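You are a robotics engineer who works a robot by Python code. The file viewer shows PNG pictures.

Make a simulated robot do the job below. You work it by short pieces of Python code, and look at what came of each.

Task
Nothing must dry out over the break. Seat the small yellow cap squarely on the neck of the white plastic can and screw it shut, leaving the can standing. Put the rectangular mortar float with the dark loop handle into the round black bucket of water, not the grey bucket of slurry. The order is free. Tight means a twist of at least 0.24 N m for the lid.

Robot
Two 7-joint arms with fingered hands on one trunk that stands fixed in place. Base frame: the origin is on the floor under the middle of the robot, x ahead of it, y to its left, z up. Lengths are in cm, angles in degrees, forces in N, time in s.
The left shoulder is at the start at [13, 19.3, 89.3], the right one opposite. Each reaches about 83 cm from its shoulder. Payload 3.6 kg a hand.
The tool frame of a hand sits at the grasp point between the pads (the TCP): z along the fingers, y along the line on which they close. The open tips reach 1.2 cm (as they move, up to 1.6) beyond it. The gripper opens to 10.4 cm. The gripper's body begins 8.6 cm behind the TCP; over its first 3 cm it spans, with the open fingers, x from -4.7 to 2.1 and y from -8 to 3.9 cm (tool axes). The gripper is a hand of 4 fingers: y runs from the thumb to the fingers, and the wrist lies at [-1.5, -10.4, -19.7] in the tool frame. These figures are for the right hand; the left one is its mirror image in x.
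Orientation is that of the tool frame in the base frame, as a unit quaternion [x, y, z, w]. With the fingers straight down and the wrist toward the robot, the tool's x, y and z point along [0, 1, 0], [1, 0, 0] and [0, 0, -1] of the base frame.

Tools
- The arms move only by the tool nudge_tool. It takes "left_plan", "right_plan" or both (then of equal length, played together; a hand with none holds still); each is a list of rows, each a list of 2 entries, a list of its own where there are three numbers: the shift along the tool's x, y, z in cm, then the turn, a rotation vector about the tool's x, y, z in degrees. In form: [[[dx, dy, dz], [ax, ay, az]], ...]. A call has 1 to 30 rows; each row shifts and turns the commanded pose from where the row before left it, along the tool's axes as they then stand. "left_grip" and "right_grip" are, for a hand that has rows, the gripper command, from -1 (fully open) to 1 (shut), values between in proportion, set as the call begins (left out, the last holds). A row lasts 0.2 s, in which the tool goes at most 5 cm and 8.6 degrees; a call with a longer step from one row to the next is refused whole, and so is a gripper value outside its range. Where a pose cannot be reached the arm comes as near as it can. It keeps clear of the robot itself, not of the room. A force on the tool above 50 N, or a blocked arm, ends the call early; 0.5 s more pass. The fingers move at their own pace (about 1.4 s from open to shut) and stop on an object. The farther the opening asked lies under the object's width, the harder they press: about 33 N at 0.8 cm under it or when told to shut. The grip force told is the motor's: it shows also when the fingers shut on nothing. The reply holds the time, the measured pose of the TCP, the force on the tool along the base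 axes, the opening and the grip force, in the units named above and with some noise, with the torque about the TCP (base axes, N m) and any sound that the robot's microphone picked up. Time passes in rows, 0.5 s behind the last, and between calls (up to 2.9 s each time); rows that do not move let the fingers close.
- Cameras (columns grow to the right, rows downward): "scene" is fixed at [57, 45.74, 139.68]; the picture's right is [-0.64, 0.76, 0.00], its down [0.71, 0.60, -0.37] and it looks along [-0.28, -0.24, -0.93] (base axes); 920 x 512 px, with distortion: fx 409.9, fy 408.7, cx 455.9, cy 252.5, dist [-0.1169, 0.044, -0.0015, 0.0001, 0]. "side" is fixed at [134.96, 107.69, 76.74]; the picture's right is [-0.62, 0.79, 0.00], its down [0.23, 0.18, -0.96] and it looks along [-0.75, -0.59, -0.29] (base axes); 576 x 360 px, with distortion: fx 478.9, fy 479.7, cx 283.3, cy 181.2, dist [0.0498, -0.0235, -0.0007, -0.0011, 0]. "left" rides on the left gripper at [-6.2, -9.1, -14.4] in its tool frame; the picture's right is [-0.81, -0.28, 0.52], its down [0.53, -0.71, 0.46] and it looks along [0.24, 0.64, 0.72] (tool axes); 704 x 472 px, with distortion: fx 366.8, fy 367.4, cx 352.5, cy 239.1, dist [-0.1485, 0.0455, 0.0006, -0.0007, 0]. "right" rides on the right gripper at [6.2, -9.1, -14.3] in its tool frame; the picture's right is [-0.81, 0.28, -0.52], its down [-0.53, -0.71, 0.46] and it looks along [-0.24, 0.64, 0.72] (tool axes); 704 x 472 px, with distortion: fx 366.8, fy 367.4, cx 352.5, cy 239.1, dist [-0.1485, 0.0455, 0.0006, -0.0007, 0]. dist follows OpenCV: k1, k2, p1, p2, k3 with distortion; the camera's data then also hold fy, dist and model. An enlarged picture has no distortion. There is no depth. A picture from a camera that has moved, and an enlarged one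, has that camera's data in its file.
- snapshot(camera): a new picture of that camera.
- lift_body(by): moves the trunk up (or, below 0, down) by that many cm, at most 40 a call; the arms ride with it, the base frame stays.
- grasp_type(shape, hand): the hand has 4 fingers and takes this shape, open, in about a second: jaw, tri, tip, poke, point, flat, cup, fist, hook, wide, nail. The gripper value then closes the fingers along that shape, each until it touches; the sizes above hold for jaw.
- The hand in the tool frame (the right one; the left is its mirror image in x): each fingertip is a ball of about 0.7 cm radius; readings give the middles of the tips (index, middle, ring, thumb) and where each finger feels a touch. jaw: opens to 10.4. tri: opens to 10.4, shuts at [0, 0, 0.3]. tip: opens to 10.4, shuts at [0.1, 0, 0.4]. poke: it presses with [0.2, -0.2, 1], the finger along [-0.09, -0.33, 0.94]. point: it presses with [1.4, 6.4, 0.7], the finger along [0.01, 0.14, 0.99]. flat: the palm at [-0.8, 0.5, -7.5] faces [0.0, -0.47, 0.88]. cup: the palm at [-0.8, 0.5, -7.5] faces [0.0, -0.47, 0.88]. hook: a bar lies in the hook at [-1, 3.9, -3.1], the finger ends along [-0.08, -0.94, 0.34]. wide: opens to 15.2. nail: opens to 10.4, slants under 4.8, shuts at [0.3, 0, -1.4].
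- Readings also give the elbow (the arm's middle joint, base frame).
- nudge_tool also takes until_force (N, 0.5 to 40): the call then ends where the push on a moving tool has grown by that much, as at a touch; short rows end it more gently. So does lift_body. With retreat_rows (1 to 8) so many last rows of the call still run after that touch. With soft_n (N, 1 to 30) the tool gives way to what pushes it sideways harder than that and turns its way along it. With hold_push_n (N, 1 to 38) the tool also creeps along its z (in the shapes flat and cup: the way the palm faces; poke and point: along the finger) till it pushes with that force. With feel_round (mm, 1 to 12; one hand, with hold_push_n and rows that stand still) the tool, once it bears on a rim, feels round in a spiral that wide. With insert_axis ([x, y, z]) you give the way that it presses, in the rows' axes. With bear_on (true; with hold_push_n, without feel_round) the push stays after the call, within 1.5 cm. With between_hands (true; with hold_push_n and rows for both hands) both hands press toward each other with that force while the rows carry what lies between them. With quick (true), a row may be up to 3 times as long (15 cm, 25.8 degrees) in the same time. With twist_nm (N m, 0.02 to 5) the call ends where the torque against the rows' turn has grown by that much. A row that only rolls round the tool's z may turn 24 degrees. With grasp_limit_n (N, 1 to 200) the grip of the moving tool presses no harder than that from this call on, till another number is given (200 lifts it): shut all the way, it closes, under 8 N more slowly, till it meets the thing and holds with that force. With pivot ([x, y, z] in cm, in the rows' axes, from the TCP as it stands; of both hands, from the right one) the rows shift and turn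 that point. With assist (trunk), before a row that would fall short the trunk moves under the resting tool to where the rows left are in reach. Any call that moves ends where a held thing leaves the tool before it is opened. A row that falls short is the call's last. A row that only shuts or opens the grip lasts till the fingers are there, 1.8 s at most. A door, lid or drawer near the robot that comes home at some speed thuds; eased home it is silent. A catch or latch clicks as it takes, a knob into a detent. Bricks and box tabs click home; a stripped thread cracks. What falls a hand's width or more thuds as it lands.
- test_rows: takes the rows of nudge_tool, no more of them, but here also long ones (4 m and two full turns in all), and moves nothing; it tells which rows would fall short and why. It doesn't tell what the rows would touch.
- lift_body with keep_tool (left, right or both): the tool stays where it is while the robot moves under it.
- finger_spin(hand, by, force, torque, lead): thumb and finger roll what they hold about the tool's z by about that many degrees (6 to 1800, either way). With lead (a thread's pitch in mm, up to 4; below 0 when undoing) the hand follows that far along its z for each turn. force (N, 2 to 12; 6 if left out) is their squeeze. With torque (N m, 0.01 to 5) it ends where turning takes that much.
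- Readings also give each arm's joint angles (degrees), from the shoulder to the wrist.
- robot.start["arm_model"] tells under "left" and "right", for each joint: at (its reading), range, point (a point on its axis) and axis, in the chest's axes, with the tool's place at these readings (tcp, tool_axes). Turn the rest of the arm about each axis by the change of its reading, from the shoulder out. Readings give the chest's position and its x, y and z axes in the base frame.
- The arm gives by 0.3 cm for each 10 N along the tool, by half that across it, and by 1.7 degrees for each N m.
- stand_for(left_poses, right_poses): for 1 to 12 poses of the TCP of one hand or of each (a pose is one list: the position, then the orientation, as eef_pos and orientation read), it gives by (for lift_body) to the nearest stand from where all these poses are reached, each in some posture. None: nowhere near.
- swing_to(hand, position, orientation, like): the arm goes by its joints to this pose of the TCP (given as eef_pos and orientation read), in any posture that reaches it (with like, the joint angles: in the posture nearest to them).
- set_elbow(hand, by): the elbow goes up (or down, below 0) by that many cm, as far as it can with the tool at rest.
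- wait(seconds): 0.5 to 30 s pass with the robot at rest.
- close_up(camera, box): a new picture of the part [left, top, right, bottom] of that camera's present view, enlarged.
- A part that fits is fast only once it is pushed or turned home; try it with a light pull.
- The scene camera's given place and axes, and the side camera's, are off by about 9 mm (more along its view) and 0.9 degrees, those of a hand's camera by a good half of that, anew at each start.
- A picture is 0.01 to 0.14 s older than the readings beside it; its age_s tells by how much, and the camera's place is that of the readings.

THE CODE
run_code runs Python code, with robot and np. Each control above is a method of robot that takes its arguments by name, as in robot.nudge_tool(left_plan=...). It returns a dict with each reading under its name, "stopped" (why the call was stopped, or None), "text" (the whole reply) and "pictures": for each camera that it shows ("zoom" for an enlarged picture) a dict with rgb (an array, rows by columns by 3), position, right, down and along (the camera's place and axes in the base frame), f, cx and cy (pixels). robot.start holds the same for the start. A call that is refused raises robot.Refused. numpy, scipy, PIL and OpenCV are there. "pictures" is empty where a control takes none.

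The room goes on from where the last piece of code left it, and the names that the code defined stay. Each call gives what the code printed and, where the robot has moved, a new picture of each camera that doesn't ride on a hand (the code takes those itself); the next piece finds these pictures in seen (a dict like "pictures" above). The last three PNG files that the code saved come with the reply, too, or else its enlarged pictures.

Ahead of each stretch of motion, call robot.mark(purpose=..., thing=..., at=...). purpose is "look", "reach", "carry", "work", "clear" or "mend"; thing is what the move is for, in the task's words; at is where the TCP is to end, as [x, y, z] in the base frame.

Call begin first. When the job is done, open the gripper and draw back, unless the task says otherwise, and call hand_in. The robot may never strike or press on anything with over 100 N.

Request:
begin()

```text
The code runs in /workdir/runs/start0.
t: 0.0
left_eef_pos: [28.92, -2.97, 50.21]
left_orientation: [0.707, 0.707, 0.0, -0.001]
left_contact_force: [0.7, 0.4, 0.4]
left_torque: [-0.03, 0.01, -0.01]
left_opening: 10.36
left_finger_force: 0.1
left_shape: jaw
left_fingertips: [[-0.57, 5.86, 0.31], [1.11, 5.85, 0.41], [2.85, 6.05, -0.01], [-0.03, -5.81, 0.19]]
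left_joint angles: [16.8, 4.2, -58.0, 134.3, -48.1, -87.1, 41.1]
left_elbow: [0.31, 19.12, 60.55]
right_eef_pos: [31.42, -39.39, 49.6]
right_orientation: [0.707, 0.707, 0.0, 0.0]
right_contact_force: [-0.6, 0.2, 0.7]
right_torque: [0.0, 0.04, -0.01]
right_opening: 10.36
right_finger_force: 0.1
right_shape: jaw
right_fingertips: [[0.58, 5.76, 0.32], [-1.11, 5.93, 0.38], [-2.81, 5.91, -0.11], [0.03, -5.9, 0.17]]
right_joint angles: [-29.1, 47.3, 36.6, 130.5, 41.3, -33.4, 17.9]
right_elbow: [-5.17, -43.61, 81.32]
trunk travel left (down, up): [-12.9, 40.7]
chest position: [11.66, -0.05, 90.65]
chest axes: [[0.7248, 0.0, -0.689], [0.0, 1.0, 0.0], [0.689, 0.0, 0.7248]]
at 0 s; pictures: scene, side
```

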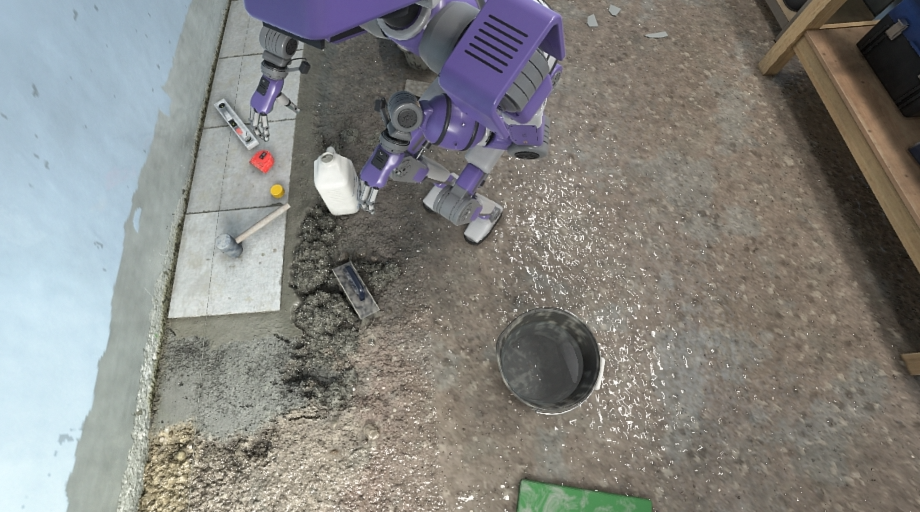

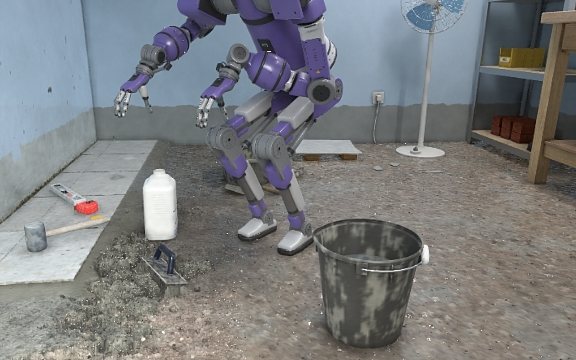

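```python
import cv2, json
from PIL import Image
print(robot.start.keys())
print(json.dumps(robot.start['arm_model'], default=lambda o: np.asarray(o).tolist()))
for k,v in robot.start['pictures'].items():
    print(k, {a:b for a,b in v.items() if a!='rgb'})
def save(p,name):
    Image.fromarray(np.asarray(p['rgb']).astype(np.uint8)).save(name)
z1=robot.close_up(camera='scene',box=[200,110,400,260])['pictures']['zoom']; save(z1,'z1.png')
z2=robot.close_up(camera='side',box=[20,150,220,310])['pictures']['zoom']; save(z2,'z2.png')
z3=robot.close_up(camera='scene',box=[300,240,420,340])['pictures']['zoom']; save(z3,'z3.png')
print({a:b for a,b in z1.items() if a!='rgb'}, z1['rgb'].shape)
```

```text
dict_keys(['stopped', 'text', 't', 'left_eef_pos', 'left_orientation', 'left_contact_force', 'left_torque', 'left_opening', 'left_finger_force', 'left_shape', 'left_fingertips', 'left_joint angles', 'left_elbow', 'right_eef_pos', 'right_orientation', 'right_contact_force', 'right_torque', 'right_opening', 'right_finger_force', 'right_shape', 'right_fingertips', 'right_joint angles', 'right_elbow', 'trunk travel left (down, up)', 'chest position', 'chest axes', 'pictures', 'arm_model'])
{"left": {"at": [16.82, 4.23, -58.05, 134.31, -48.13, -87.08, 41.13], "range": [[-66.0, 170.0], [-23.0, 147.0], [-147.0, 147.0], [2.0, 144.0], [-164.0, 164.0], [-115.0, 115.0], [-172.0, 172.0]], "point": [[2.0, 12.46, 0.0], [2.0, 19.26, 0.0], [4.7, 19.95, -8.94], [12.53, 19.1, -29.51], [15.81, 11.47, -24.55], [19.21, -1.4, -10.19], [24.64, -1.39, -11.09]], "axis": [[0.0, -1.0, 0.0], [0.9572, 0.0, 0.2893], [-0.2885, -0.0738, 0.9546], [-0.8009, -0.5278, -0.2829], [-0.1739, 0.657, -0.7335], [-0.1079, -0.7531, -0.649], [-0.9864, -0.0002, 0.1642]], "slides": [false, false, false, false, false, false, false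], "tcp": [40.37, -2.89, -17.29], "tool_axes": [[-0.0002, 1.0, 0.0002], [0.7248, 0.0, 0.689], [0.689, 0.0002, -0.7248]]}, "right": {"at": [-29.06, 47.27, 36.6, 130.51, 41.35, -33.45, 17.9], "range": [[-66.0, 170.0], [-23.0, 147.0], [-147.0, 147.0], [2.0, 144.0], [-164.0, 164.0], [-115.0, 115.0], [-172.0, 172.0]], "point": [[2.0, -12.46, 0.0], [2.0, -19.26, 0.0], [-1.08, -26.14, -5.55], [-5.62, -43.36, -18.53], [3.77, -44.19, -16.35], [21.57, -40.87, -8.91], [27.0, -40.87, -9.82]], "axis": [[0.0, -1.0, 0.0], [-0.8741, 0.0, 0.4857], [-0.3296, -0.7346, -0.5931], [-0.2348, -0.5447, 0.8051], [0.9093, 0.1696, 0.3799], [0.0507, -0.9515, 0.3035], [0.9864, 0.0001, -0.1646]], "slides": [false, false, false, false, false, false, false], "tcp": [42.73, -39.37, -16.02], "tool_axes": [[-0.0001, 1.0, -0.0003], [0.7251, 0.0003, 0.6887], [0.6887, -0.0002, -0.7251]]}}
scene {'position': array([ 57.  ,  45.74, 139.68]), 'right': array([-0.6449,  0.7643,  0.    ]), 'down': array([ 0.7111,  0.6   , -0.3667]), 'along': array([-0.2802, -0.2365, -0.9303]), 'f': 409.9, 'cx': 455.9, 'cy': 252.5, 'fy': 408.7, 'dist': array([-1.169e-01,  4.400e-02, -1.500e-03,  1.000e-04,  0.000e+00]), 'model': 'radial', 'age_s': 0.037}
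right {'position': array([ 22.32, -33.15,  63.87]), 'right': array([ 0.2753, -0.8099,  0.5178]), 'down': array([-0.713 , -0.5334, -0.4552]), 'along': array([ 0.6449, -0.2438, -0.7243]), 'f': 366.8, 'cx': 352.5, 'cy': 239.1, 'fy': 367.4, 'dist': array([-0.1485,  0.0455,  0.0006, -0.0007,  0.    ]), 'model': 'radial', 'age_s': 0.03}
left {'position': array([19.88, -9.1 , 64.71]), 'right': array([-0.2748, -0.8106, -0.5171]), 'down': array([-0.7139,  0.5323, -0.4551]), 'along': array([ 0.6442,  0.2441, -0.7249]), 'f': 366.8, 'cx': 352.5, 'cy': 239.1, 'fy': 367.4, 'dist': array([-0.1485,  0.0455,  0.0006, -0.0007,  0.    ]), 'model': 'radial', 'age_s': 0.02}
side {'position': array([134.96, 107.69,  76.74]), 'right': array([-0.6186,  0.7857,  0.    ]), 'down': array([ 0.2282,  0.1797, -0.9569]), 'along': array([-0.7518, -0.5919, -0.2905]), 'f': 478.9, 'cx': 283.3, 'cy': 181.2, 'fy': 479.7, 'dist': array([ 0.0498, -0.0235, -0.0007, -0.0011,  0.    ]), 'model': 'radial', 'age_s': 0.028}
{'position': array([ 57.  ,  45.74, 139.68]), 'right': array([-0.6449,  0.7643,  0.    ]), 'down': array([ 0.7111,  0.6   , -0.3667]), 'along': array([-0.2802, -0.2365, -0.9303]), 'f': 1322.6, 'cx': 985.4, 'cy': 484.8, 'age_s': 0.037} (511, 920, 3)
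at 0 s; pictures: z1.png, z2.png, z3.png
```

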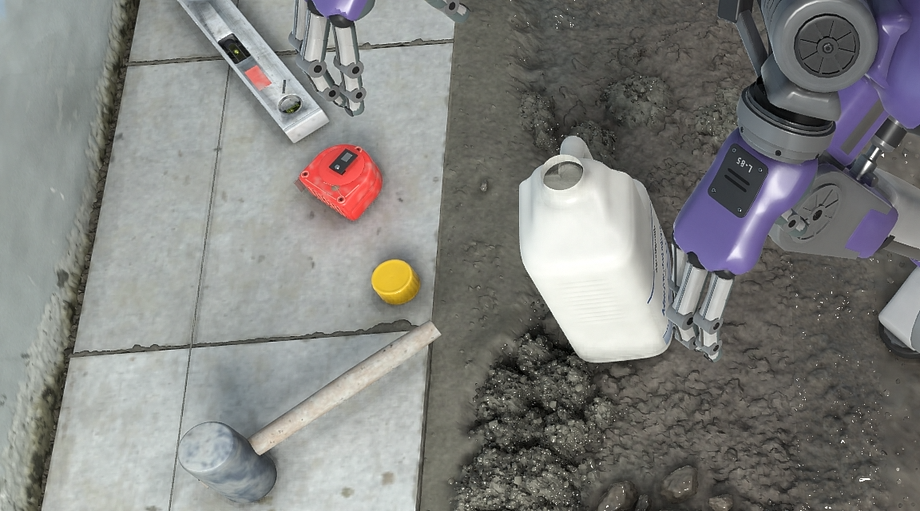

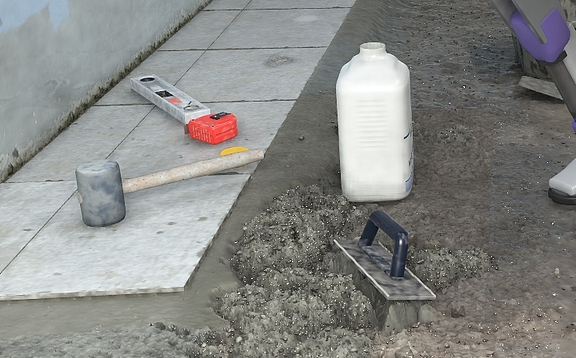

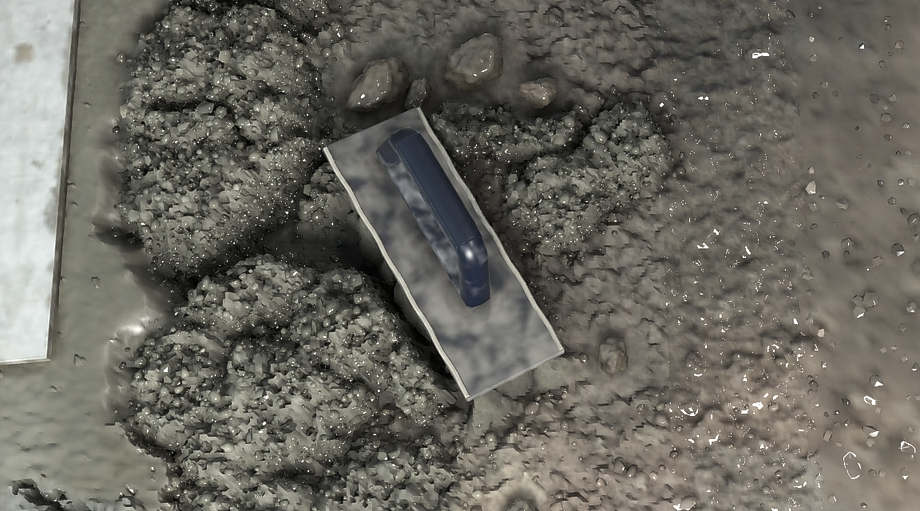

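```python
L0=robot.snapshot(camera='left')['pictures']['left']; save(L0,'l0.png')
R0=robot.snapshot(camera='right')['pictures']['right']; save(R0,'r0.png')
z4=robot.close_up(camera='side',box=[290,200,460,360])['pictures']['zoom']; save(z4,'z4.png')
```

```text
at 0 s; pictures: l0.png, r0.png, z4.png
```

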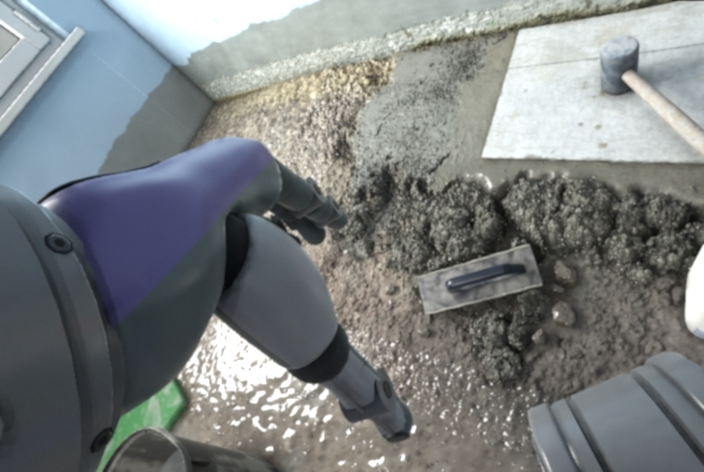

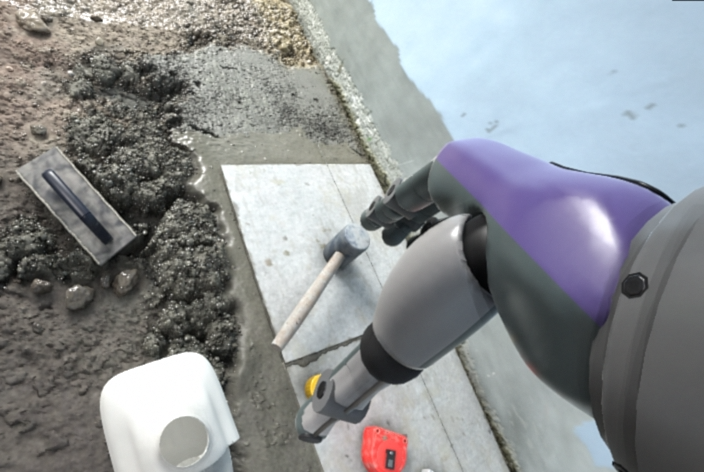

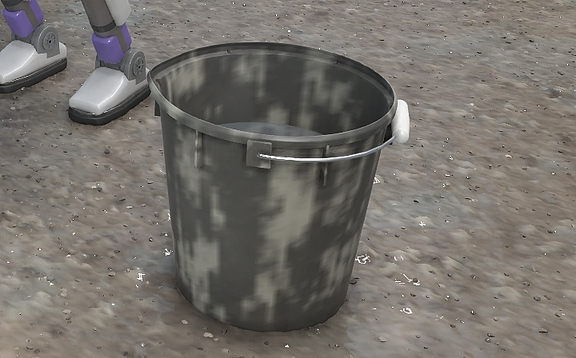

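```python
z5=robot.close_up(camera='scene',box=[470,295,630,425])['pictures']['zoom']; save(z5,'z5.png')
z6=robot.close_up(camera='side',box=[190,120,320,220])['pictures']['zoom']; save(z6,'z6.png')
z7=robot.close_up(camera='scene',box=[360,0,520,110])['pictures']['zoom']; save(z7,'z7.png')
```

```text
at 0 s; pictures: z5.png, z6.png, z7.png
```

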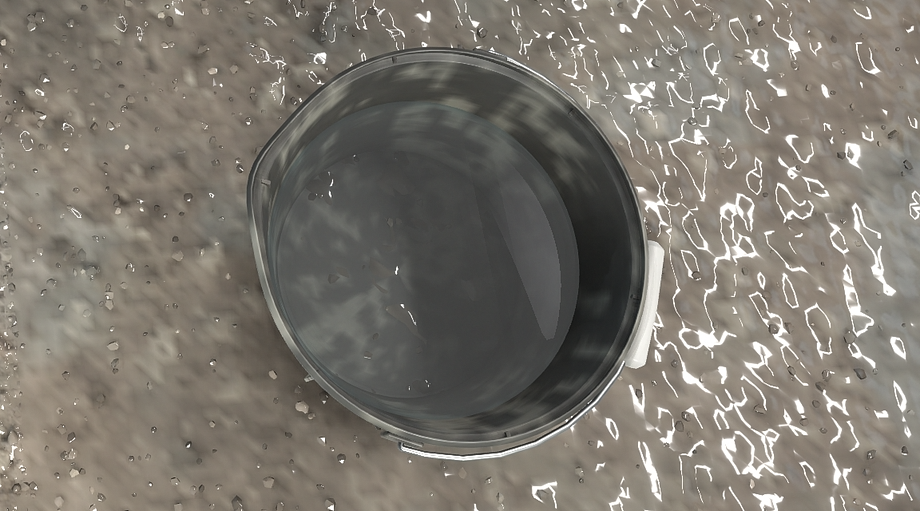

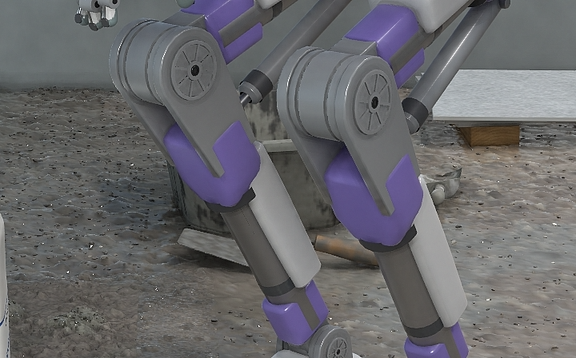

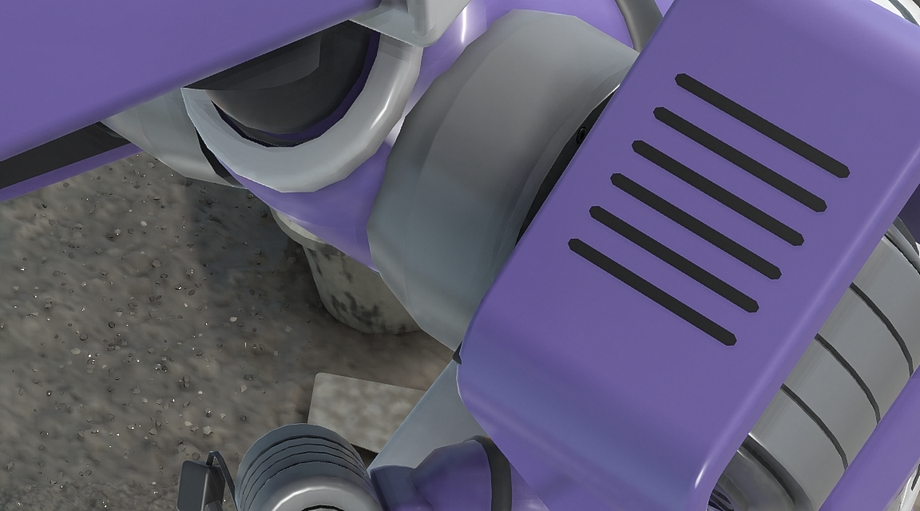

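```python
def ray(p,u,v):
    fx=p['f']; fy=p.get('fy',fx)
    K=np.array([[fx,0,p['cx']],[0,fy,p['cy']],[0,0,1.]])
    d=p.get('dist',None)
    if d is not None:
        xy=cv2.undistortPointsIter(np.array([[[u,v]]],float),K,np.array(d,float),None,None,(cv2.TERM_CRITERIA_COUNT|cv2.TERM_CRITERIA_EPS,100,1e-9))[0,0]
    else: xy=np.array([(u-p['cx'])/fx,(v-p['cy'])/fy])
    r=xy[0]*np.array(p['right'])+xy[1]*np.array(p['down'])+np.array(p['along'])
    return np.array(p['position'],float), r/np.linalg.norm(r)
def proj(p,X):
    X=np.atleast_2d(np.array(X,float))-p['position']
    c=np.stack([X@p['right'],X@p['down'],X@p['along']],1)
    x=c[:,0]/c[:,2]; y=c[:,1]/c[:,2]
    d=p.get('dist',None)
    if d is not None:
        r2=x*x+y*y; k=1+d[0]*r2+d[1]*r2*r2+d[4]*r2**3
        x,y=x*k+2*d[2]*x*y+d[3]*(r2+2*x*x), y*k+d[2]*(r2+2*y*y)+2*d[3]*x*y
    return np.stack([x*p['f']+p['cx'],y*p.get('fy',p['f'])+p['cy']],1)
def onz(p,u,v,z):
    o,r=ray(p,u,v); return o+r*(z-o[2])/r[2]
def tri(obs):
    A=np.zeros((3,3));b=np.zeros(3);rs=[]
    for p,u,v in obs:
        o,r=ray(p,u,v); M=np.eye(3)-np.outer(r,r); A+=M;b+=M@o;rs.append((o,M))
    X=np.linalg.solve(A,b)
    return X,[round(float(np.linalg.norm(M@(X-o))),2) for o,M in rs]
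np.set_printoptions(precision=2,suppress=True,linewidth=160)
za=robot.close_up(camera='scene',box=[255,140,375,220])['pictures']['zoom']; save(za,'za.png')
zb=robot.close_up(camera='side',box=[110,160,210,250])['pictures']['zoom']; save(zb,'zb.png')
zc=robot.close_up(camera='right',box=[80,330,400,472])['pictures']['zoom']; save(zc,'zc.png')
```

```text
at 0 s; pictures: za.png, zb.png, zc.png
```

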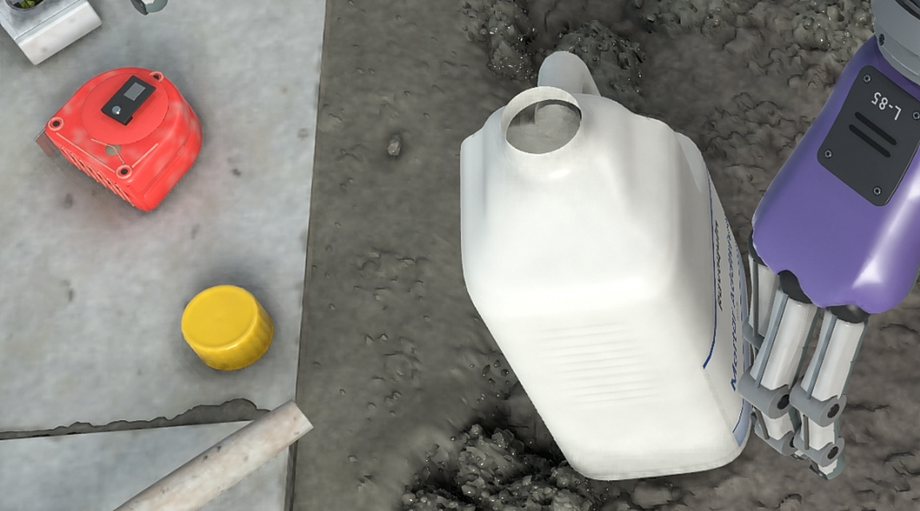

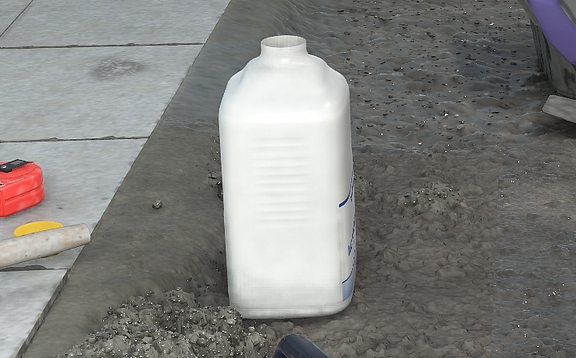

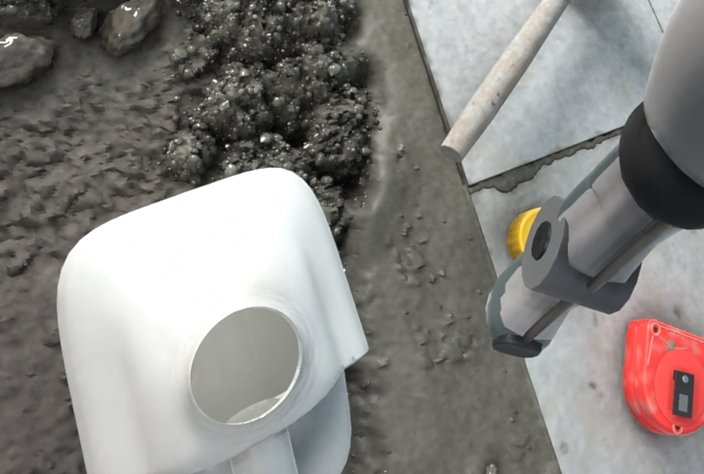

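```python
print('neck',tri([(za,543,121),(zb,283.5,42),(zc,246,365)]))
print('neck sc/side',tri([(za,543,121),(zb,283.5,42)]))
print('neck sc/r',tri([(za,543,121),(zc,246,365)]))
print('neck side/r',tri([(zb,283.5,42),(zc,246,365)]))
print('cap',tri([(za,220,317),(zb,37,228)]))
zd=robot.close_up(camera='side',box=[120,230,220,310])['pictures']['zoom']; save(zd,'zd.png')
ze=robot.close_up(camera='left',box=[400,220,580,340])['pictures']['zoom']; save(ze,'ze.png')
zf=robot.close_up(camera='right',box=[0,130,240,290])['pictures']['zoom']; save(zf,'zf.png')
```

```text
neck (array([ 25.07, -37.91,  27.18]), [0.68, 0.89, 0.25])
neck sc/side (array([ 25.31, -37.75,  27.33]), [0.77, 0.77])
neck sc/r (array([ 24.72, -37.82,  26.52]), [0.19, 0.19])
neck side/r (array([ 25.25, -38.16,  27.37]), [0.55, 0.55])
cap (array([ 42.24, -55.86,   9.08]), [0.87, 0.87])
at 0 s; pictures: zd.png, ze.png, zf.png
```

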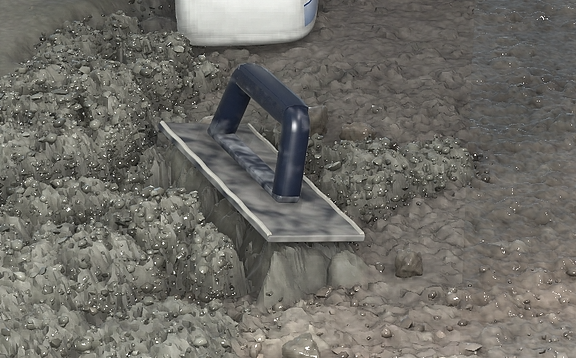

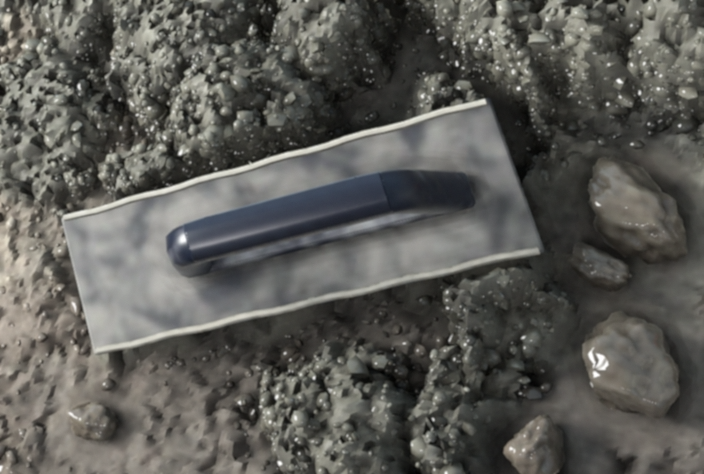

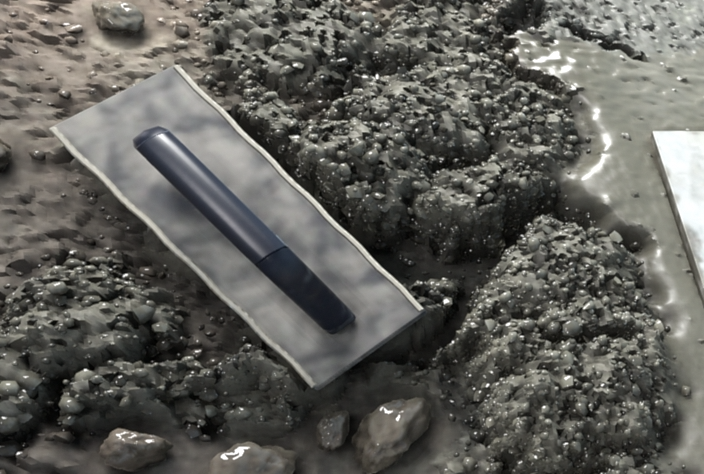

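```python
from scipy.spatial.transform import Rotation as Rot
from scipy.optimize import least_squares
for p,c in [(z1,'scene'),(z2,'side'),(z3,'scene'),(z4,'side'),(z5,'scene'),(z6,'side'),(z7,'scene'),(za,'scene'),(zb,'side'),(zc,'right'),(zd,'side'),(ze,'left'),(zf,'right'),(L0,'left'),(R0,'right')]:
    p['cam']=c
OBS={
'A':[(z3,323,149),(zd,160,123),(ze,486,100),(zf,423,309)],
'B':[(z3,421,108),(ze,541,252),(zf,316,388)],
'C':[(z3,565,352),(zd,364,235),(ze,93,352),(zf,51,129)],
'D':[(z3,468,399),(zd,268,236),(ze,63,216),(zf,177,65)],
'tile':[(z3,48,359),(z2,184,288),(L0,482,156),(zf,653,131)],
'neck':[(za,543,121),(zb,283.5,42),(zc,246,365)],
'mal':[(za,304,414),(zb,87,233),(zc,452,153)],
'cap':[(za,220,317),(zb,37,228)],
'malhead':[(z1,208,447),(z2,97,166),(L0,620,46),(R0,354,236)],
}
for k,o in OBS.items(): print(k,*tri(o))
CAMS=['scene','side','left','right']
def corr(p,P):
    # P: dict cam-> 6 vector, in the camera's own axes
    c=P[p['cam']]; M=np.stack([p['right'],p['down'],p['along']],1).astype(float)
    U,_,Vt=np.linalg.svd(M); M=U@Vt
    M2=M@Rot.from_rotvec(np.radians(c[3:])).as_matrix()
    q=dict(p); q['position']=np.array(p['position'])+M@c[:3]; q['right'],q['down'],q['along']=M2.T
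    return q
def bundle(OBS,KNOWN={},extra=None):
    names=list(OBS)
    x0=np.concatenate([np.zeros(24)]+[tri(OBS[k])[0] if k not in KNOWN else np.array(KNOWN[k][0],float) for k in names])
    def res(x):
        P={c:x[6*i:6*i+6] for i,c in enumerate(CAMS)}
        r=[]
        for i,c in enumerate(CAMS):
            s=np.array([.5,.5,.8,.55,.55,.55]) if i<2 else np.array([.3,.3,.45,.33,.33,.33])
            r+=list(P[c]/s)
        pts={}
        for j,k in enumerate(names):
            X=x[24+3*j:27+3*j]; pts[k]=X
            for p,u,v in OBS[k]:
                sig=max(0.7,p['f']/410*0.4)
                r+=list((proj(corr(p,P),X)[0]-[u,v])/sig)
            if k in KNOWN: r+=list((X-KNOWN[k][0])/KNOWN[k][1])
        if extra: r+=list(extra(pts))
        return np.array(r)
    s=least_squares(res,x0,loss='soft_l1',f_scale=2)
    P={c:s.x[6*i:6*i+6] for i,c in enumerate(CAMS)}
    pts={k:s.x[24+3*j:27+3*j] for j,k in enumerate(names)}
    cov=np.linalg.pinv(s.jac.T@s.jac); sd=np.sqrt(np.diag(cov))
    for j,k in enumerate(names):
        print(k,pts[k],'sd',sd[24+3*j:27+3*j],[np.round(proj(corr(p,P),pts[k])[0]-[u,v],1).tolist() for p,u,v in OBS[k]])
    print(P)
    return P,pts
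P,pts=bundle(OBS)
```

```text
A [ 49.55 -18.19   5.79] [0.89, 0.98, 0.13, 0.33]
B [ 43.03 -16.14   2.54] [0.63, 0.4, 0.24]
C [49.07  3.67  3.66] [1.26, 1.05, 0.09, 0.47]
D [55.55  1.66  5.7 ] [1.16, 0.99, 0.16, 0.38]
tile [ 71.46 -21.4    6.11] [1.03, 0.8, 0.32, 0.38]
neck [ 25.07 -37.91  27.18] [0.68, 0.89, 0.25]
mal [ 43.07 -45.87  10.96] [0.74, 0.91, 0.38]
cap [ 42.24 -55.86   9.08] [0.87, 0.87]
malhead [ 67.53 -50.14  15.09] [0.56, 1.17, 0.31, 0.78]
A [ 49.55 -18.06   5.16] sd [0.38 0.31 0.51] [[1.7, 0.4], [0.3, -0.1], [0.0, -0.5], [0.1, 0.1]]
B [ 43.06 -16.18   2.85] sd [0.37 0.31 0.53] [[-1.6, 1.3], [0.6, 0.2], [-0.2, -0.3]]
C [49.1   3.85  3.06] sd [0.39 0.33 0.49] [[-0.4, -0.6], [1.1, 1.0], [0.5, -0.0], [-0.0, -0.3]]
D [55.56  1.81  5.23] sd [0.4  0.32 0.48] [[0.1, -0.5], [0.8, -0.3], [-1.1, -0.4], [0.1, 0.5]]
tile [ 71.46 -21.38   5.68] sd [0.44 0.34 0.51] [[-0.7, -1.1], [-1.6, -0.4], [-0.2, 0.6], [-0.4, 0.1]]
neck [ 24.76 -37.9   26.17] sd [0.31 0.31 0.54] [[1.2, 0.8], [0.3, -0.7], [0.1, 0.0]]
mal [ 42.93 -46.07  10.08] sd [0.37 0.38 0.58] [[-1.2, -1.1], [-1.9, -0.1], [-0.4, 0.1]]
cap [ 41.53 -56.71   7.52] sd [0.41 0.53 0.67] [[-1.0, 0.1], [0.9, 0.3]]
malhead [ 67.44 -50.19  14.68] sd [0.42 0.41 0.52] [[0.9, 0.4], [0.6, 0.4], [-0.1, 0.2], [2.2, -0.3]]
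{'scene': array([-0.16, -0.02,  1.85, -0.06, -0.36,  0.44]), 'side': array([ 0.13,  0.05, -0.8 , -0.37,  0.37,  0.04]), 'left': array([ 0.05, -0.01,  0.  , -0.28, -0.1 , -0.06]), 'right': array([ 0.05, -0.07, -0.37, -0.02,  0.  ,  0.07])}
at 0 s; pictures: none, as the robot has not moved
```

```python
C=lambda p:corr(p,P)
def ctri(o): return tri([(C(p),u,v) for p,u,v in o])
print('bar +y',ctri([(ze,183,246),(zf,154,141),(z3,470,247),(zd,294,113)]))
print('bar -y',ctri([(ze,385,192),(zf,274,258),(z3,404,143),(zd,248,74)]))
print('foot +y',ctri([(z3,476,298),(zd,287,195)]))
print('foot -y',ctri([(ze,465,191),(zf,338,320),(zd,220,128),(z3,391,156)]))
# bucket rim circle fit
rim5=[(248,190),(262,150),(300,100),(350,66),(420,48),(480,52),(540,75),(590,115),(625,170),(645,230),(644,290),(628,350),(590,400),(540,433),(470,447),(400,433),(340,400),(290,350),(260,280)]
rim4=[(147,75),(165,59),(210,46),(260,42),(320,48),(370,66),(397,95),(385,120),(340,135),(280,139),(220,130),(170,105)]
def circfit(sets,x0):
    def res(x):
        r=[]
        for p,pl in sets:
            t=np.linspace(0,2*np.pi,1440)
            c=proj(C(p),np.stack([x[0]+x[3]*np.cos(t),x[1]+x[3]*np.sin(t),x[2]+0*t],1))
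            for q in pl: r.append(np.min(np.linalg.norm(c-q,axis=1)))
        return np.array(r)
    s=least_squares(res,x0,loss='soft_l1',diff_step=1e-3); return s.x,s.fun
print(circfit([(z5,rim5),(z4,rim4)],[50,55,26,14]))
w5=[(268,230),(300,160),(350,118),(430,100),(500,125),(550,175),(578,260),(565,330),(520,390),(450,418)]
w4=[(228,127),(260,122),(300,127),(320,133)]
print(circfit([(z5,w5),(z4,w4)],[50,55,16,12]))
b4=[(178,280),(195,305),(230,325),(280,332),(320,325),(343,303)]
print([onz(C(z4),u,v,0) for u,v in b4])
zg=robot.close_up(camera='scene',box=[262,178,294,202])['pictures']['zoom']; zg['cam']='scene'; save(zg,'zg.png')
zh=robot.close_up(camera='side',box=[72,200,120,230])['pictures']['zoom']; zh['cam']='side'; save(zh,'zh.png')
zi=robot.close_up(camera='side',box=[135,160,185,191])['pictures']['zoom']; zi['cam']='side'; save(zi,'zi.png')
```

```text
bar +y (array([48.37, -3.55,  9.85]), [0.21, 0.07, 0.09, 0.17])
bar -y (array([ 45.95, -11.96,   9.62]), [0.08, 0.13, 0.25, 0.07])
foot +y (array([50.33, -2.8 ,  4.54]), [0.03, 0.03])
foot -y (array([ 46.69, -14.83,   4.4 ]), [0.23, 0.02, 0.19, 0.34])
(array([30.63, 55.11, 25.69, 14.05]), array([8.41, 6.7 , 1.93, 1.4 , 2.82, 1.58, 0.49, 1.46, 0.4 , 1.01, 0.72, 1.82, 1.23, 1.31, 0.16, 2.47, 2.41, 0.26, 1.  , 6.59, 1.35, 2.43, 2.3 , 1.36, 1.69,
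       2.47, 0.52, 1.32, 0.32, 0.39, 1.9 ]))
(array([30.41, 55.27, 14.84, 12.09]), array([1.84, 3.82, 4.11, 0.69, 1.3 , 0.86, 0.5 , 2.02, 0.38, 1.41, 2.12, 0.99, 0.54, 0.17]))
[array([37.72, 47.3 ,  0.  ]), array([40.75, 51.65,  0.  ]), array([41.51, 56.85,  0.  ]), array([39.14, 61.98,  0.  ]), array([35.17, 64.98,  0.  ]), array([29.64, 65.26,  0.  ])]
at 0 s; pictures: zg.png, zh.png, zi.png
```

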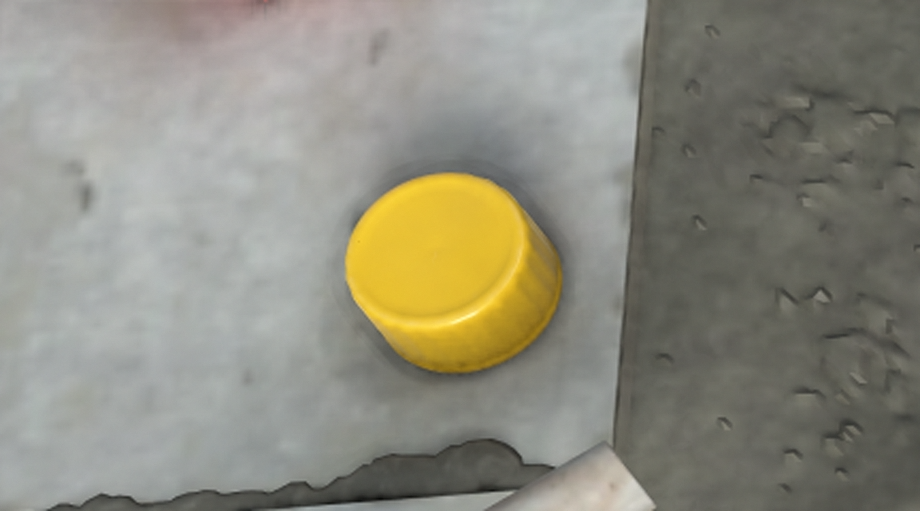

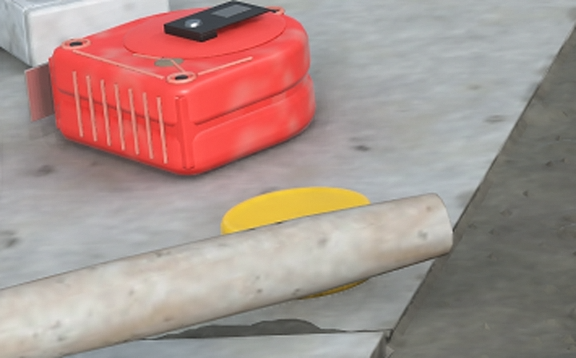

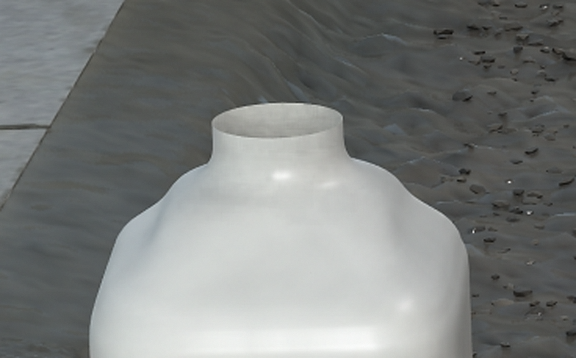

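```python
OBS['scr1']=[(za,123,172),(zh,181,77),(zc,655,328)]
OBS['scr2']=[(za,55,123),(zh,76,44)]
OBS['neck']=[(za,543,121),(zi,277.5,120),(zc,246,365)]
OBS['cap']=[(zg,437,250),(zh,296,213)]
OBS['mal']=[(za,304,414),(zh,445,222),(zc,452,153)]
P,pts=bundle(OBS)
top_g=[(346,265),(360,222),(400,186),(450,172),(495,183),(525,215),(528,250),(505,290),(460,318),(410,328),(365,310)]
top_h=[(221,225),(240,204),(280,190),(320,187),(355,192),(371,203)]
print('cap top',circfit([(zg,top_g),(zh,top_h)],[41.5,-56.7,7.5,2.1]))
bot_g=[(562,275),(555,315),(520,352),(460,373),(410,362)]
bot_h=[(300,298),(340,291),(365,281)]
print('cap bot',circfit([(zg,bot_g),(zh,bot_h)],[41.5,-56.7,5,2.1]))
nk_i=[(211,121),(230,109),(280,102),(325,107),(343,118),(325,132),(280,138),(230,133)]
nk_c=[(189,375),(200,337),(250,306),(290,320),(302,350),(290,390),(240,424),(205,412)]
nk_a=[(503,120),(512,98),(545,87),(574,96),(582,115),(572,141),(540,155),(511,145)]
print('neck',circfit([(zi,nk_i),(zc,nk_c),(za,nk_a)],[24.8,-37.9,26.2,1.9]))
def quat(x,y,z): return Rot.from_matrix(np.stack([x,y,z],1)).as_quat()
def frame(zdir,ydir):
    z=np.array(zdir,float);z/=np.linalg.norm(z);y=np.array(ydir,float);y-=z*(y@z);y/=np.linalg.norm(y)
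    return Rot.from_matrix(np.stack([np.cross(y,z),y,z],1))
def down(yaw): return frame([0,0,-1],[np.cos(np.radians(yaw)),np.sin(np.radians(yaw)),0])
def pose(p,R): return [float(a) for a in p]+[float(a) for a in R.as_quat()]
def sf(**k):
    try:
        r=robot.stand_for(**k); return r['text']
    except robot.Refused as e: return 'REF '+str(e)
for yaw in [-90,-60,-30,0,30]:
    print('cap',yaw,sf(right_poses=[pose([41.5,-56.7,6.5],down(yaw))]))
print('float',sf(left_poses=[pose([47.1,-7.8,9.5],frame([.31,-.09,-.947],[.96,-.29,0]))]))
for yaw in [0,30,60,90]:
    print('bucket',yaw,sf(left_poses=[pose([30.6,55.1,12],down(yaw))]))
```

```text
A [ 49.58 -18.09   5.12] sd [0.37 0.31 0.48] [[1.6, 0.5], [0.5, -0.1], [0.0, -0.4], [0.1, 0.1]]
B [ 43.08 -16.21   2.81] sd [0.37 0.31 0.5 ] [[-1.7, 1.3], [0.6, 0.2], [-0.2, -0.3]]
C [49.14  3.84  3.02] sd [0.38 0.33 0.47] [[-0.4, -0.6], [1.2, 1.1], [0.5, -0.1], [-0.0, -0.4]]
D [55.6   1.8   5.19] sd [0.39 0.32 0.45] [[0.2, -0.5], [0.8, -0.2], [-1.1, -0.4], [0.1, 0.5]]
tile [ 71.49 -21.42   5.66] sd [0.43 0.34 0.49] [[-0.7, -1.1], [-1.6, -0.4], [-0.2, 0.6], [-0.4, 0.1]]
neck [ 24.75 -37.91  26.18] sd [0.31 0.3  0.5 ] [[0.8, 0.7], [1.9, -1.6], [0.1, 0.0]]
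mal [ 42.93 -46.1   10.07] sd [0.37 0.37 0.55] [[-1.6, -1.1], [-6.9, -0.6], [-0.4, 0.1]]
cap [ 41.47 -56.85   7.26] sd [0.41 0.53 0.64] [[-1.0, 0.1], [1.2, 0.4]]
malhead [ 67.45 -50.24  14.67] sd [0.41 0.4  0.5 ] [[0.8, 0.5], [0.8, 0.4], [-0.1, 0.2], [2.2, -0.2]]
scr1 [ 38.63 -68.18   8.59] sd [0.38 0.53 0.64] [[0.4, -0.1], [0.1, 0.4], [0.1, -0.0]]
scr2 [ 39.   -74.21   8.57] sd [0.43 0.65 0.69] [[0.2, -0.0], [-0.5, -0.2]]
{'scene': array([-0.26, -0.03,  1.75, -0.09, -0.32,  0.5 ]), 'side': array([ 0.22,  0.06, -0.79, -0.4 ,  0.33,  0.09]), 'left': array([ 0.06, -0.01,  0.01, -0.26, -0.09, -0.05]), 'right': array([ 0.05, -0.08, -0.37, -0.03,  0.04,  0.08])}
cap top (array([ 41.46, -56.79,   7.31,   2.3 ]), array([0.39, 0.56, 0.56, 0.2 , 0.32, 1.2 , 1.28, 1.44, 3.94, 0.39, 1.43, 2.54, 0.18, 1.12, 0.31, 2.  , 2.13]))
cap bot (array([ 41.51, -56.68,   5.26,   2.34]), array([0.6 , 0.29, 1.45, 0.49, 1.19, 0.24, 0.4 , 0.25]))
neck (array([ 24.83, -37.93,  26.17,   2.15]), array([0.13, 0.94, 0.26, 2.81, 0.23, 3.63, 1.68, 1.44, 0.17, 2.69, 0.79, 0.22, 0.36, 0.16, 0.3 , 2.54, 0.17, 3.99, 1.63, 1.55, 0.89, 1.38, 1.75, 1.56]))
cap -90 by: None
cap -60 by: None
cap -30 by: None
cap 0 by: None
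cap 30 by: None
float by: None
bucket 0 by: None
bucket 30 by: None
bucket 60 by: -10.0
bucket 90 by: -10.0
at 0 s; pictures: scene, side
```

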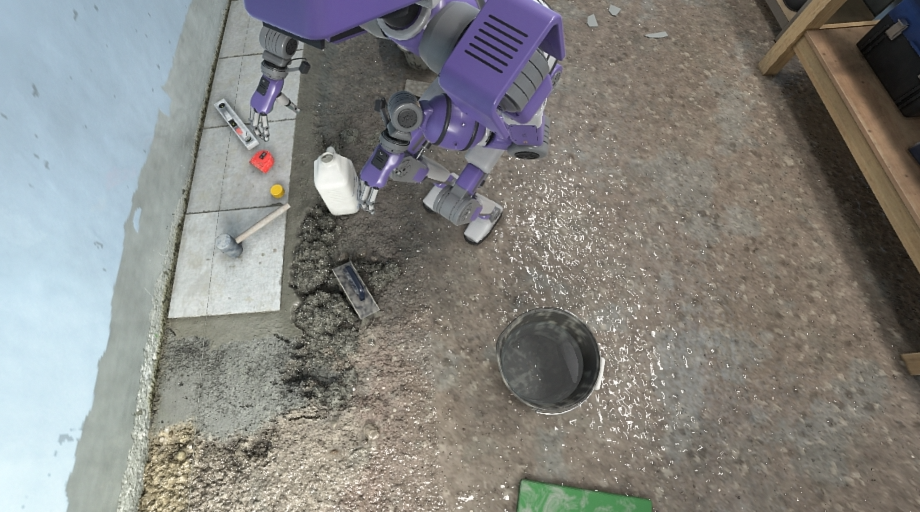

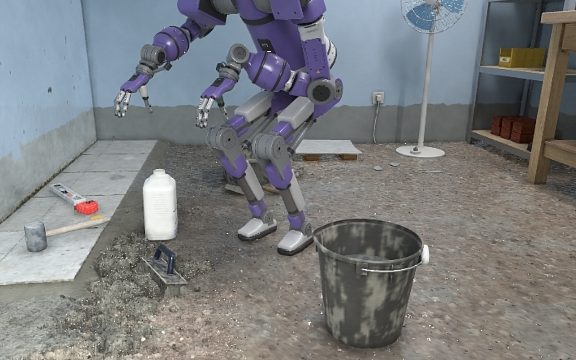

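```python
def tilted(yaw,tilt,roll=0):
    # tool y along yaw; tilt>0 leans the fingers outward (toward +y of the tool)
    return down(yaw)*Rot.from_euler('x',-tilt,degrees=True)*Rot.from_euler('y',roll,degrees=True)
print(tilted(0,20).as_matrix())
for yaw in [-75,-60,-45]:
    print('cap',yaw,[(t,sf(right_poses=[pose([41.5,-56.75,6.5],tilted(yaw,t))])) for t in [0,5,10,20,30]])
for z in [8,10,12,15]:
    print('cap z',z,sf(right_poses=[pose([41.5,-56.75,z],tilted(-58,0))]))
for yaw in [-17,-35,-50]:
    print('floatL',yaw,[(t,sf(left_poses=[pose([47.1,-7.8,9.5],tilted(yaw,t))])) for t in [-10,0,10,20]])
for yaw in [-17,0,20]:
    print('floatR',yaw,[(t,sf(right_poses=[pose([47.1,-7.8,9.5],tilted(yaw,t))])) for t in [-10,0,10,20]])
for yaw in [-120,-90,-60,-30,0,30]:
    print('neck',yaw,sf(right_poses=[pose([24.8,-37.9,26],tilted(yaw,0))]))
```

```text
[[ 0.    0.94  0.34]
 [ 1.    0.    0.  ]
 [ 0.    0.34 -0.94]]
cap -75 [(0, 'by: None'), (5, 'by: None'), (10, 'by: None'), (20, 'by: None'), (30, 'by: None')]
cap -60 [(0, 'by: None'), (5, 'by: None'), (10, 'by: None'), (20, 'by: None'), (30, 'by: None')]
cap -45 [(0, 'by: None'), (5, 'by: None'), (10, 'by: None'), (20, 'by: None'), (30, 'by: None')]
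cap z 8 by: None
cap z 10 by: None
cap z 12 by: None
cap z 15 by: -10.0
floatL -17 [(-10, 'by: None'), (0, 'by: None'), (10, 'by: None'), (20, 'by: None')]
floatL -35 [(-10, 'by: None'), (0, 'by: None'), (10, 'by: None'), (20, 'by: None')]
floatL -50 [(-10, 'by: None'), (0, 'by: None'), (10, 'by: None'), (20, 'by: None')]
floatR -17 [(-10, 'by: -10.0'), (0, 'by: None'), (10, 'by: None'), (20, 'by: None')]
floatR 0 [(-10, 'by: -10.0'), (0, 'by: None'), (10, 'by: None'), (20, 'by: None')]
floatR 20 [(-10, 'by: -10.0'), (0, 'by: -10.0'), (10, 'by: None'), (20, 'by: -10.0')]
neck -120 by: 0.0
neck -90 by: 0.0
neck -60 by: 0.0
neck -30 by: 0.0
neck 0 by: 0.0
neck 30 by: -10.0
at 0 s; pictures: scene, side
```

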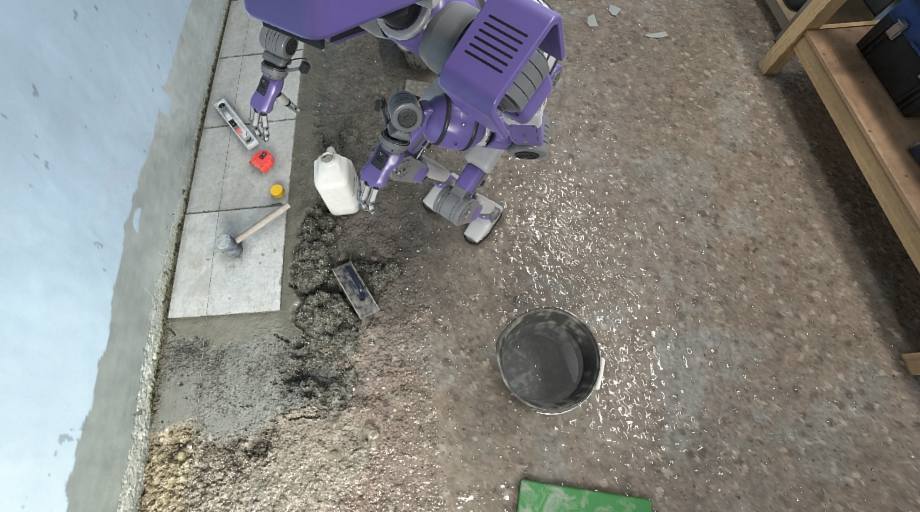

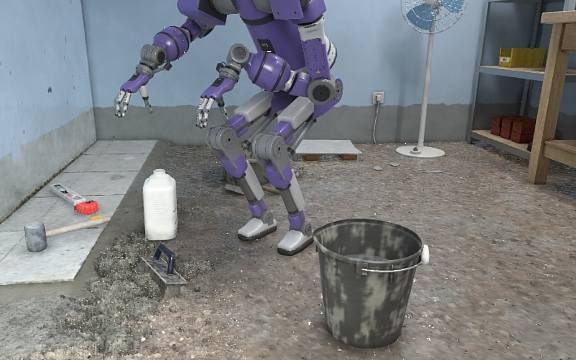

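```python
S=robot.start
def cur(h): return np.array(S[h+'_eef_pos'],float),Rot.from_quat(S[h+'_orientation'])
def rows_from(p0,R0,poses):
    out=[]
    for p,R in poses:
        p=np.array(p,float)
        out.append([[float(a) for a in R0.inv().apply(p-p0)],[float(a) for a in np.degrees((R0.inv()*R).as_rotvec())]])
        p0,R0=p,R
    return out
def tr(h,poses):
    r=robot.test_rows(**{h+'_plan':rows_from(*cur(h),poses)}); return r
r=tr('right',[([41.5,-56.75,25],tilted(-58,0)),([41.5,-56.75,6.5],tilted(-58,0))]);print(r['text'])
r=tr('left',[([47.1,-7.8,25],tilted(-25,0)),([47.1,-7.8,9.5],tilted(-25,0))]);print(r['text'])
r=tr('right',[([47.1,-7.8,25],tilted(-17,0)),([47.1,-7.8,9.5],tilted(-17,0))]);print(r['text'])
```

```text
right hand would fall short: row 2 (row 2: the arm is stretched; short by 15.1 cm and 0.0 degrees; no clear posture reaches the last pose from here; with assist the robot looks for a place from which the rows are in reach)
right fingertips at the last pose, as now bent (base frame): [[45.2, -61.3, 6.2], [43.8, -62.3, 6.1], [42.3, -63.2, 6.5], [38.5, -51.7, 6.3]]
left hand would fall short: row 2 (row 2: the arm is stretched; short by 9.5 cm and 0.0 degrees; no clear posture reaches the last pose from here; with assist the robot looks for a place from which the rows are in reach)
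left fingertips at the last pose, as now bent (base frame): [[52.2, -10.8, 9.3], [53.0, -9.3, 9.2], [53.8, -7.8, 9.6], [41.8, -5.3, 9.4]]
right hand would fall short: row 2 (row 2: the arm is stretched; short by 6.2 cm and 0.0 degrees; the last pose is in reach with the trunk moved by -10.0 cm; with assist the robot looks for a place from which the rows are in reach)
right fingertips at the last pose, as now bent (base frame): [[52.9, -8.9, 9.2], [52.5, -10.6, 9.1], [52.0, -12.2, 9.5], [41.5, -6.1, 9.3]]
at 0 s; pictures: scene, side
```

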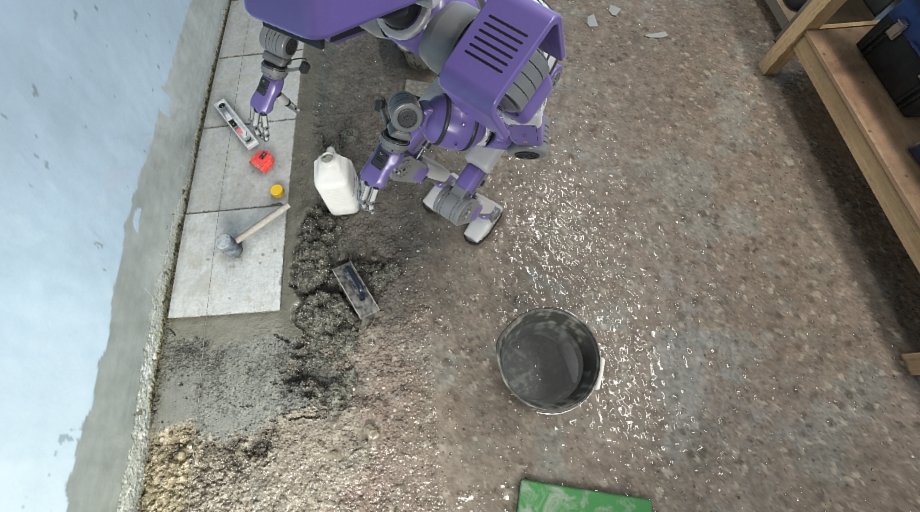

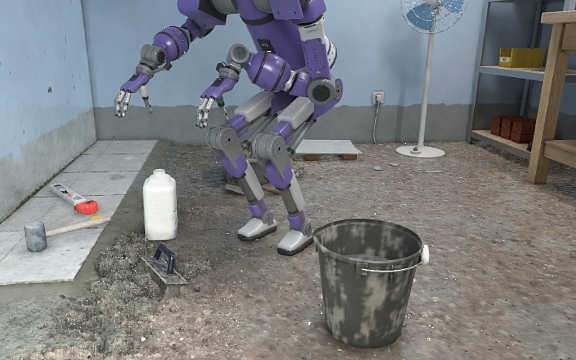

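```python
import time
WR=np.array([-1.5,-10.4,-19.7])
def edge(d,by_ok,o=np.array([15,-19.3,80.])):
    d=np.array(d,float);d/=np.linalg.norm(d)
    yaw=np.degrees(np.arctan2(d[1],d[0])); t=np.degrees(np.arccos(-d[2]))-27.8
    R=tilted(yaw,t)
    lo,hi=65,100
    for i in range(8):
        m=(lo+hi)/2
        a=sf(right_poses=[pose(o+m*d,R)])
        if a in by_ok: lo=m
        else: hi=m
    return o+lo*d+R.apply(WR),a
t0=time.time()
W=[]
for d in [(.3,-.45,-.85),(.6,0,-.8),(.25,0,-.95),(.2,-.7,-.7),(.5,.25,-.8),(.7,-.3,-.6)]:
    w,a=edge(d,['by: 0.0','by: -10.0','by: -12.9']);W.append(w);print(w,a,time.time()-t0)
W=np.array(W)
s=least_squares(lambda x:np.linalg.norm(W-[x[0],-19.3,x[1]],axis=1)-x[2],[15,80,59]);print(s.x,s.fun)
```

```text
[ 31.03 -46.05  31.03] by: None 1.462897539138794
[ 49.98 -20.8   33.35] by: None 2.9206621646881104
[ 29.79 -20.8   23.74] by: -10.0 4.399806261062622
[ 25.02 -59.83  39.86] by: -10.0 5.840961933135986
[45.53 -5.71 32.2 ] by: None 7.306624889373779
[ 56.5  -38.72  43.91] by: None 8.780086517333984
[15.86 79.31 57.28] [-0.05 -0.02  0.02  0.01  0.03  0.01]
at 0 s; pictures: scene, side
```

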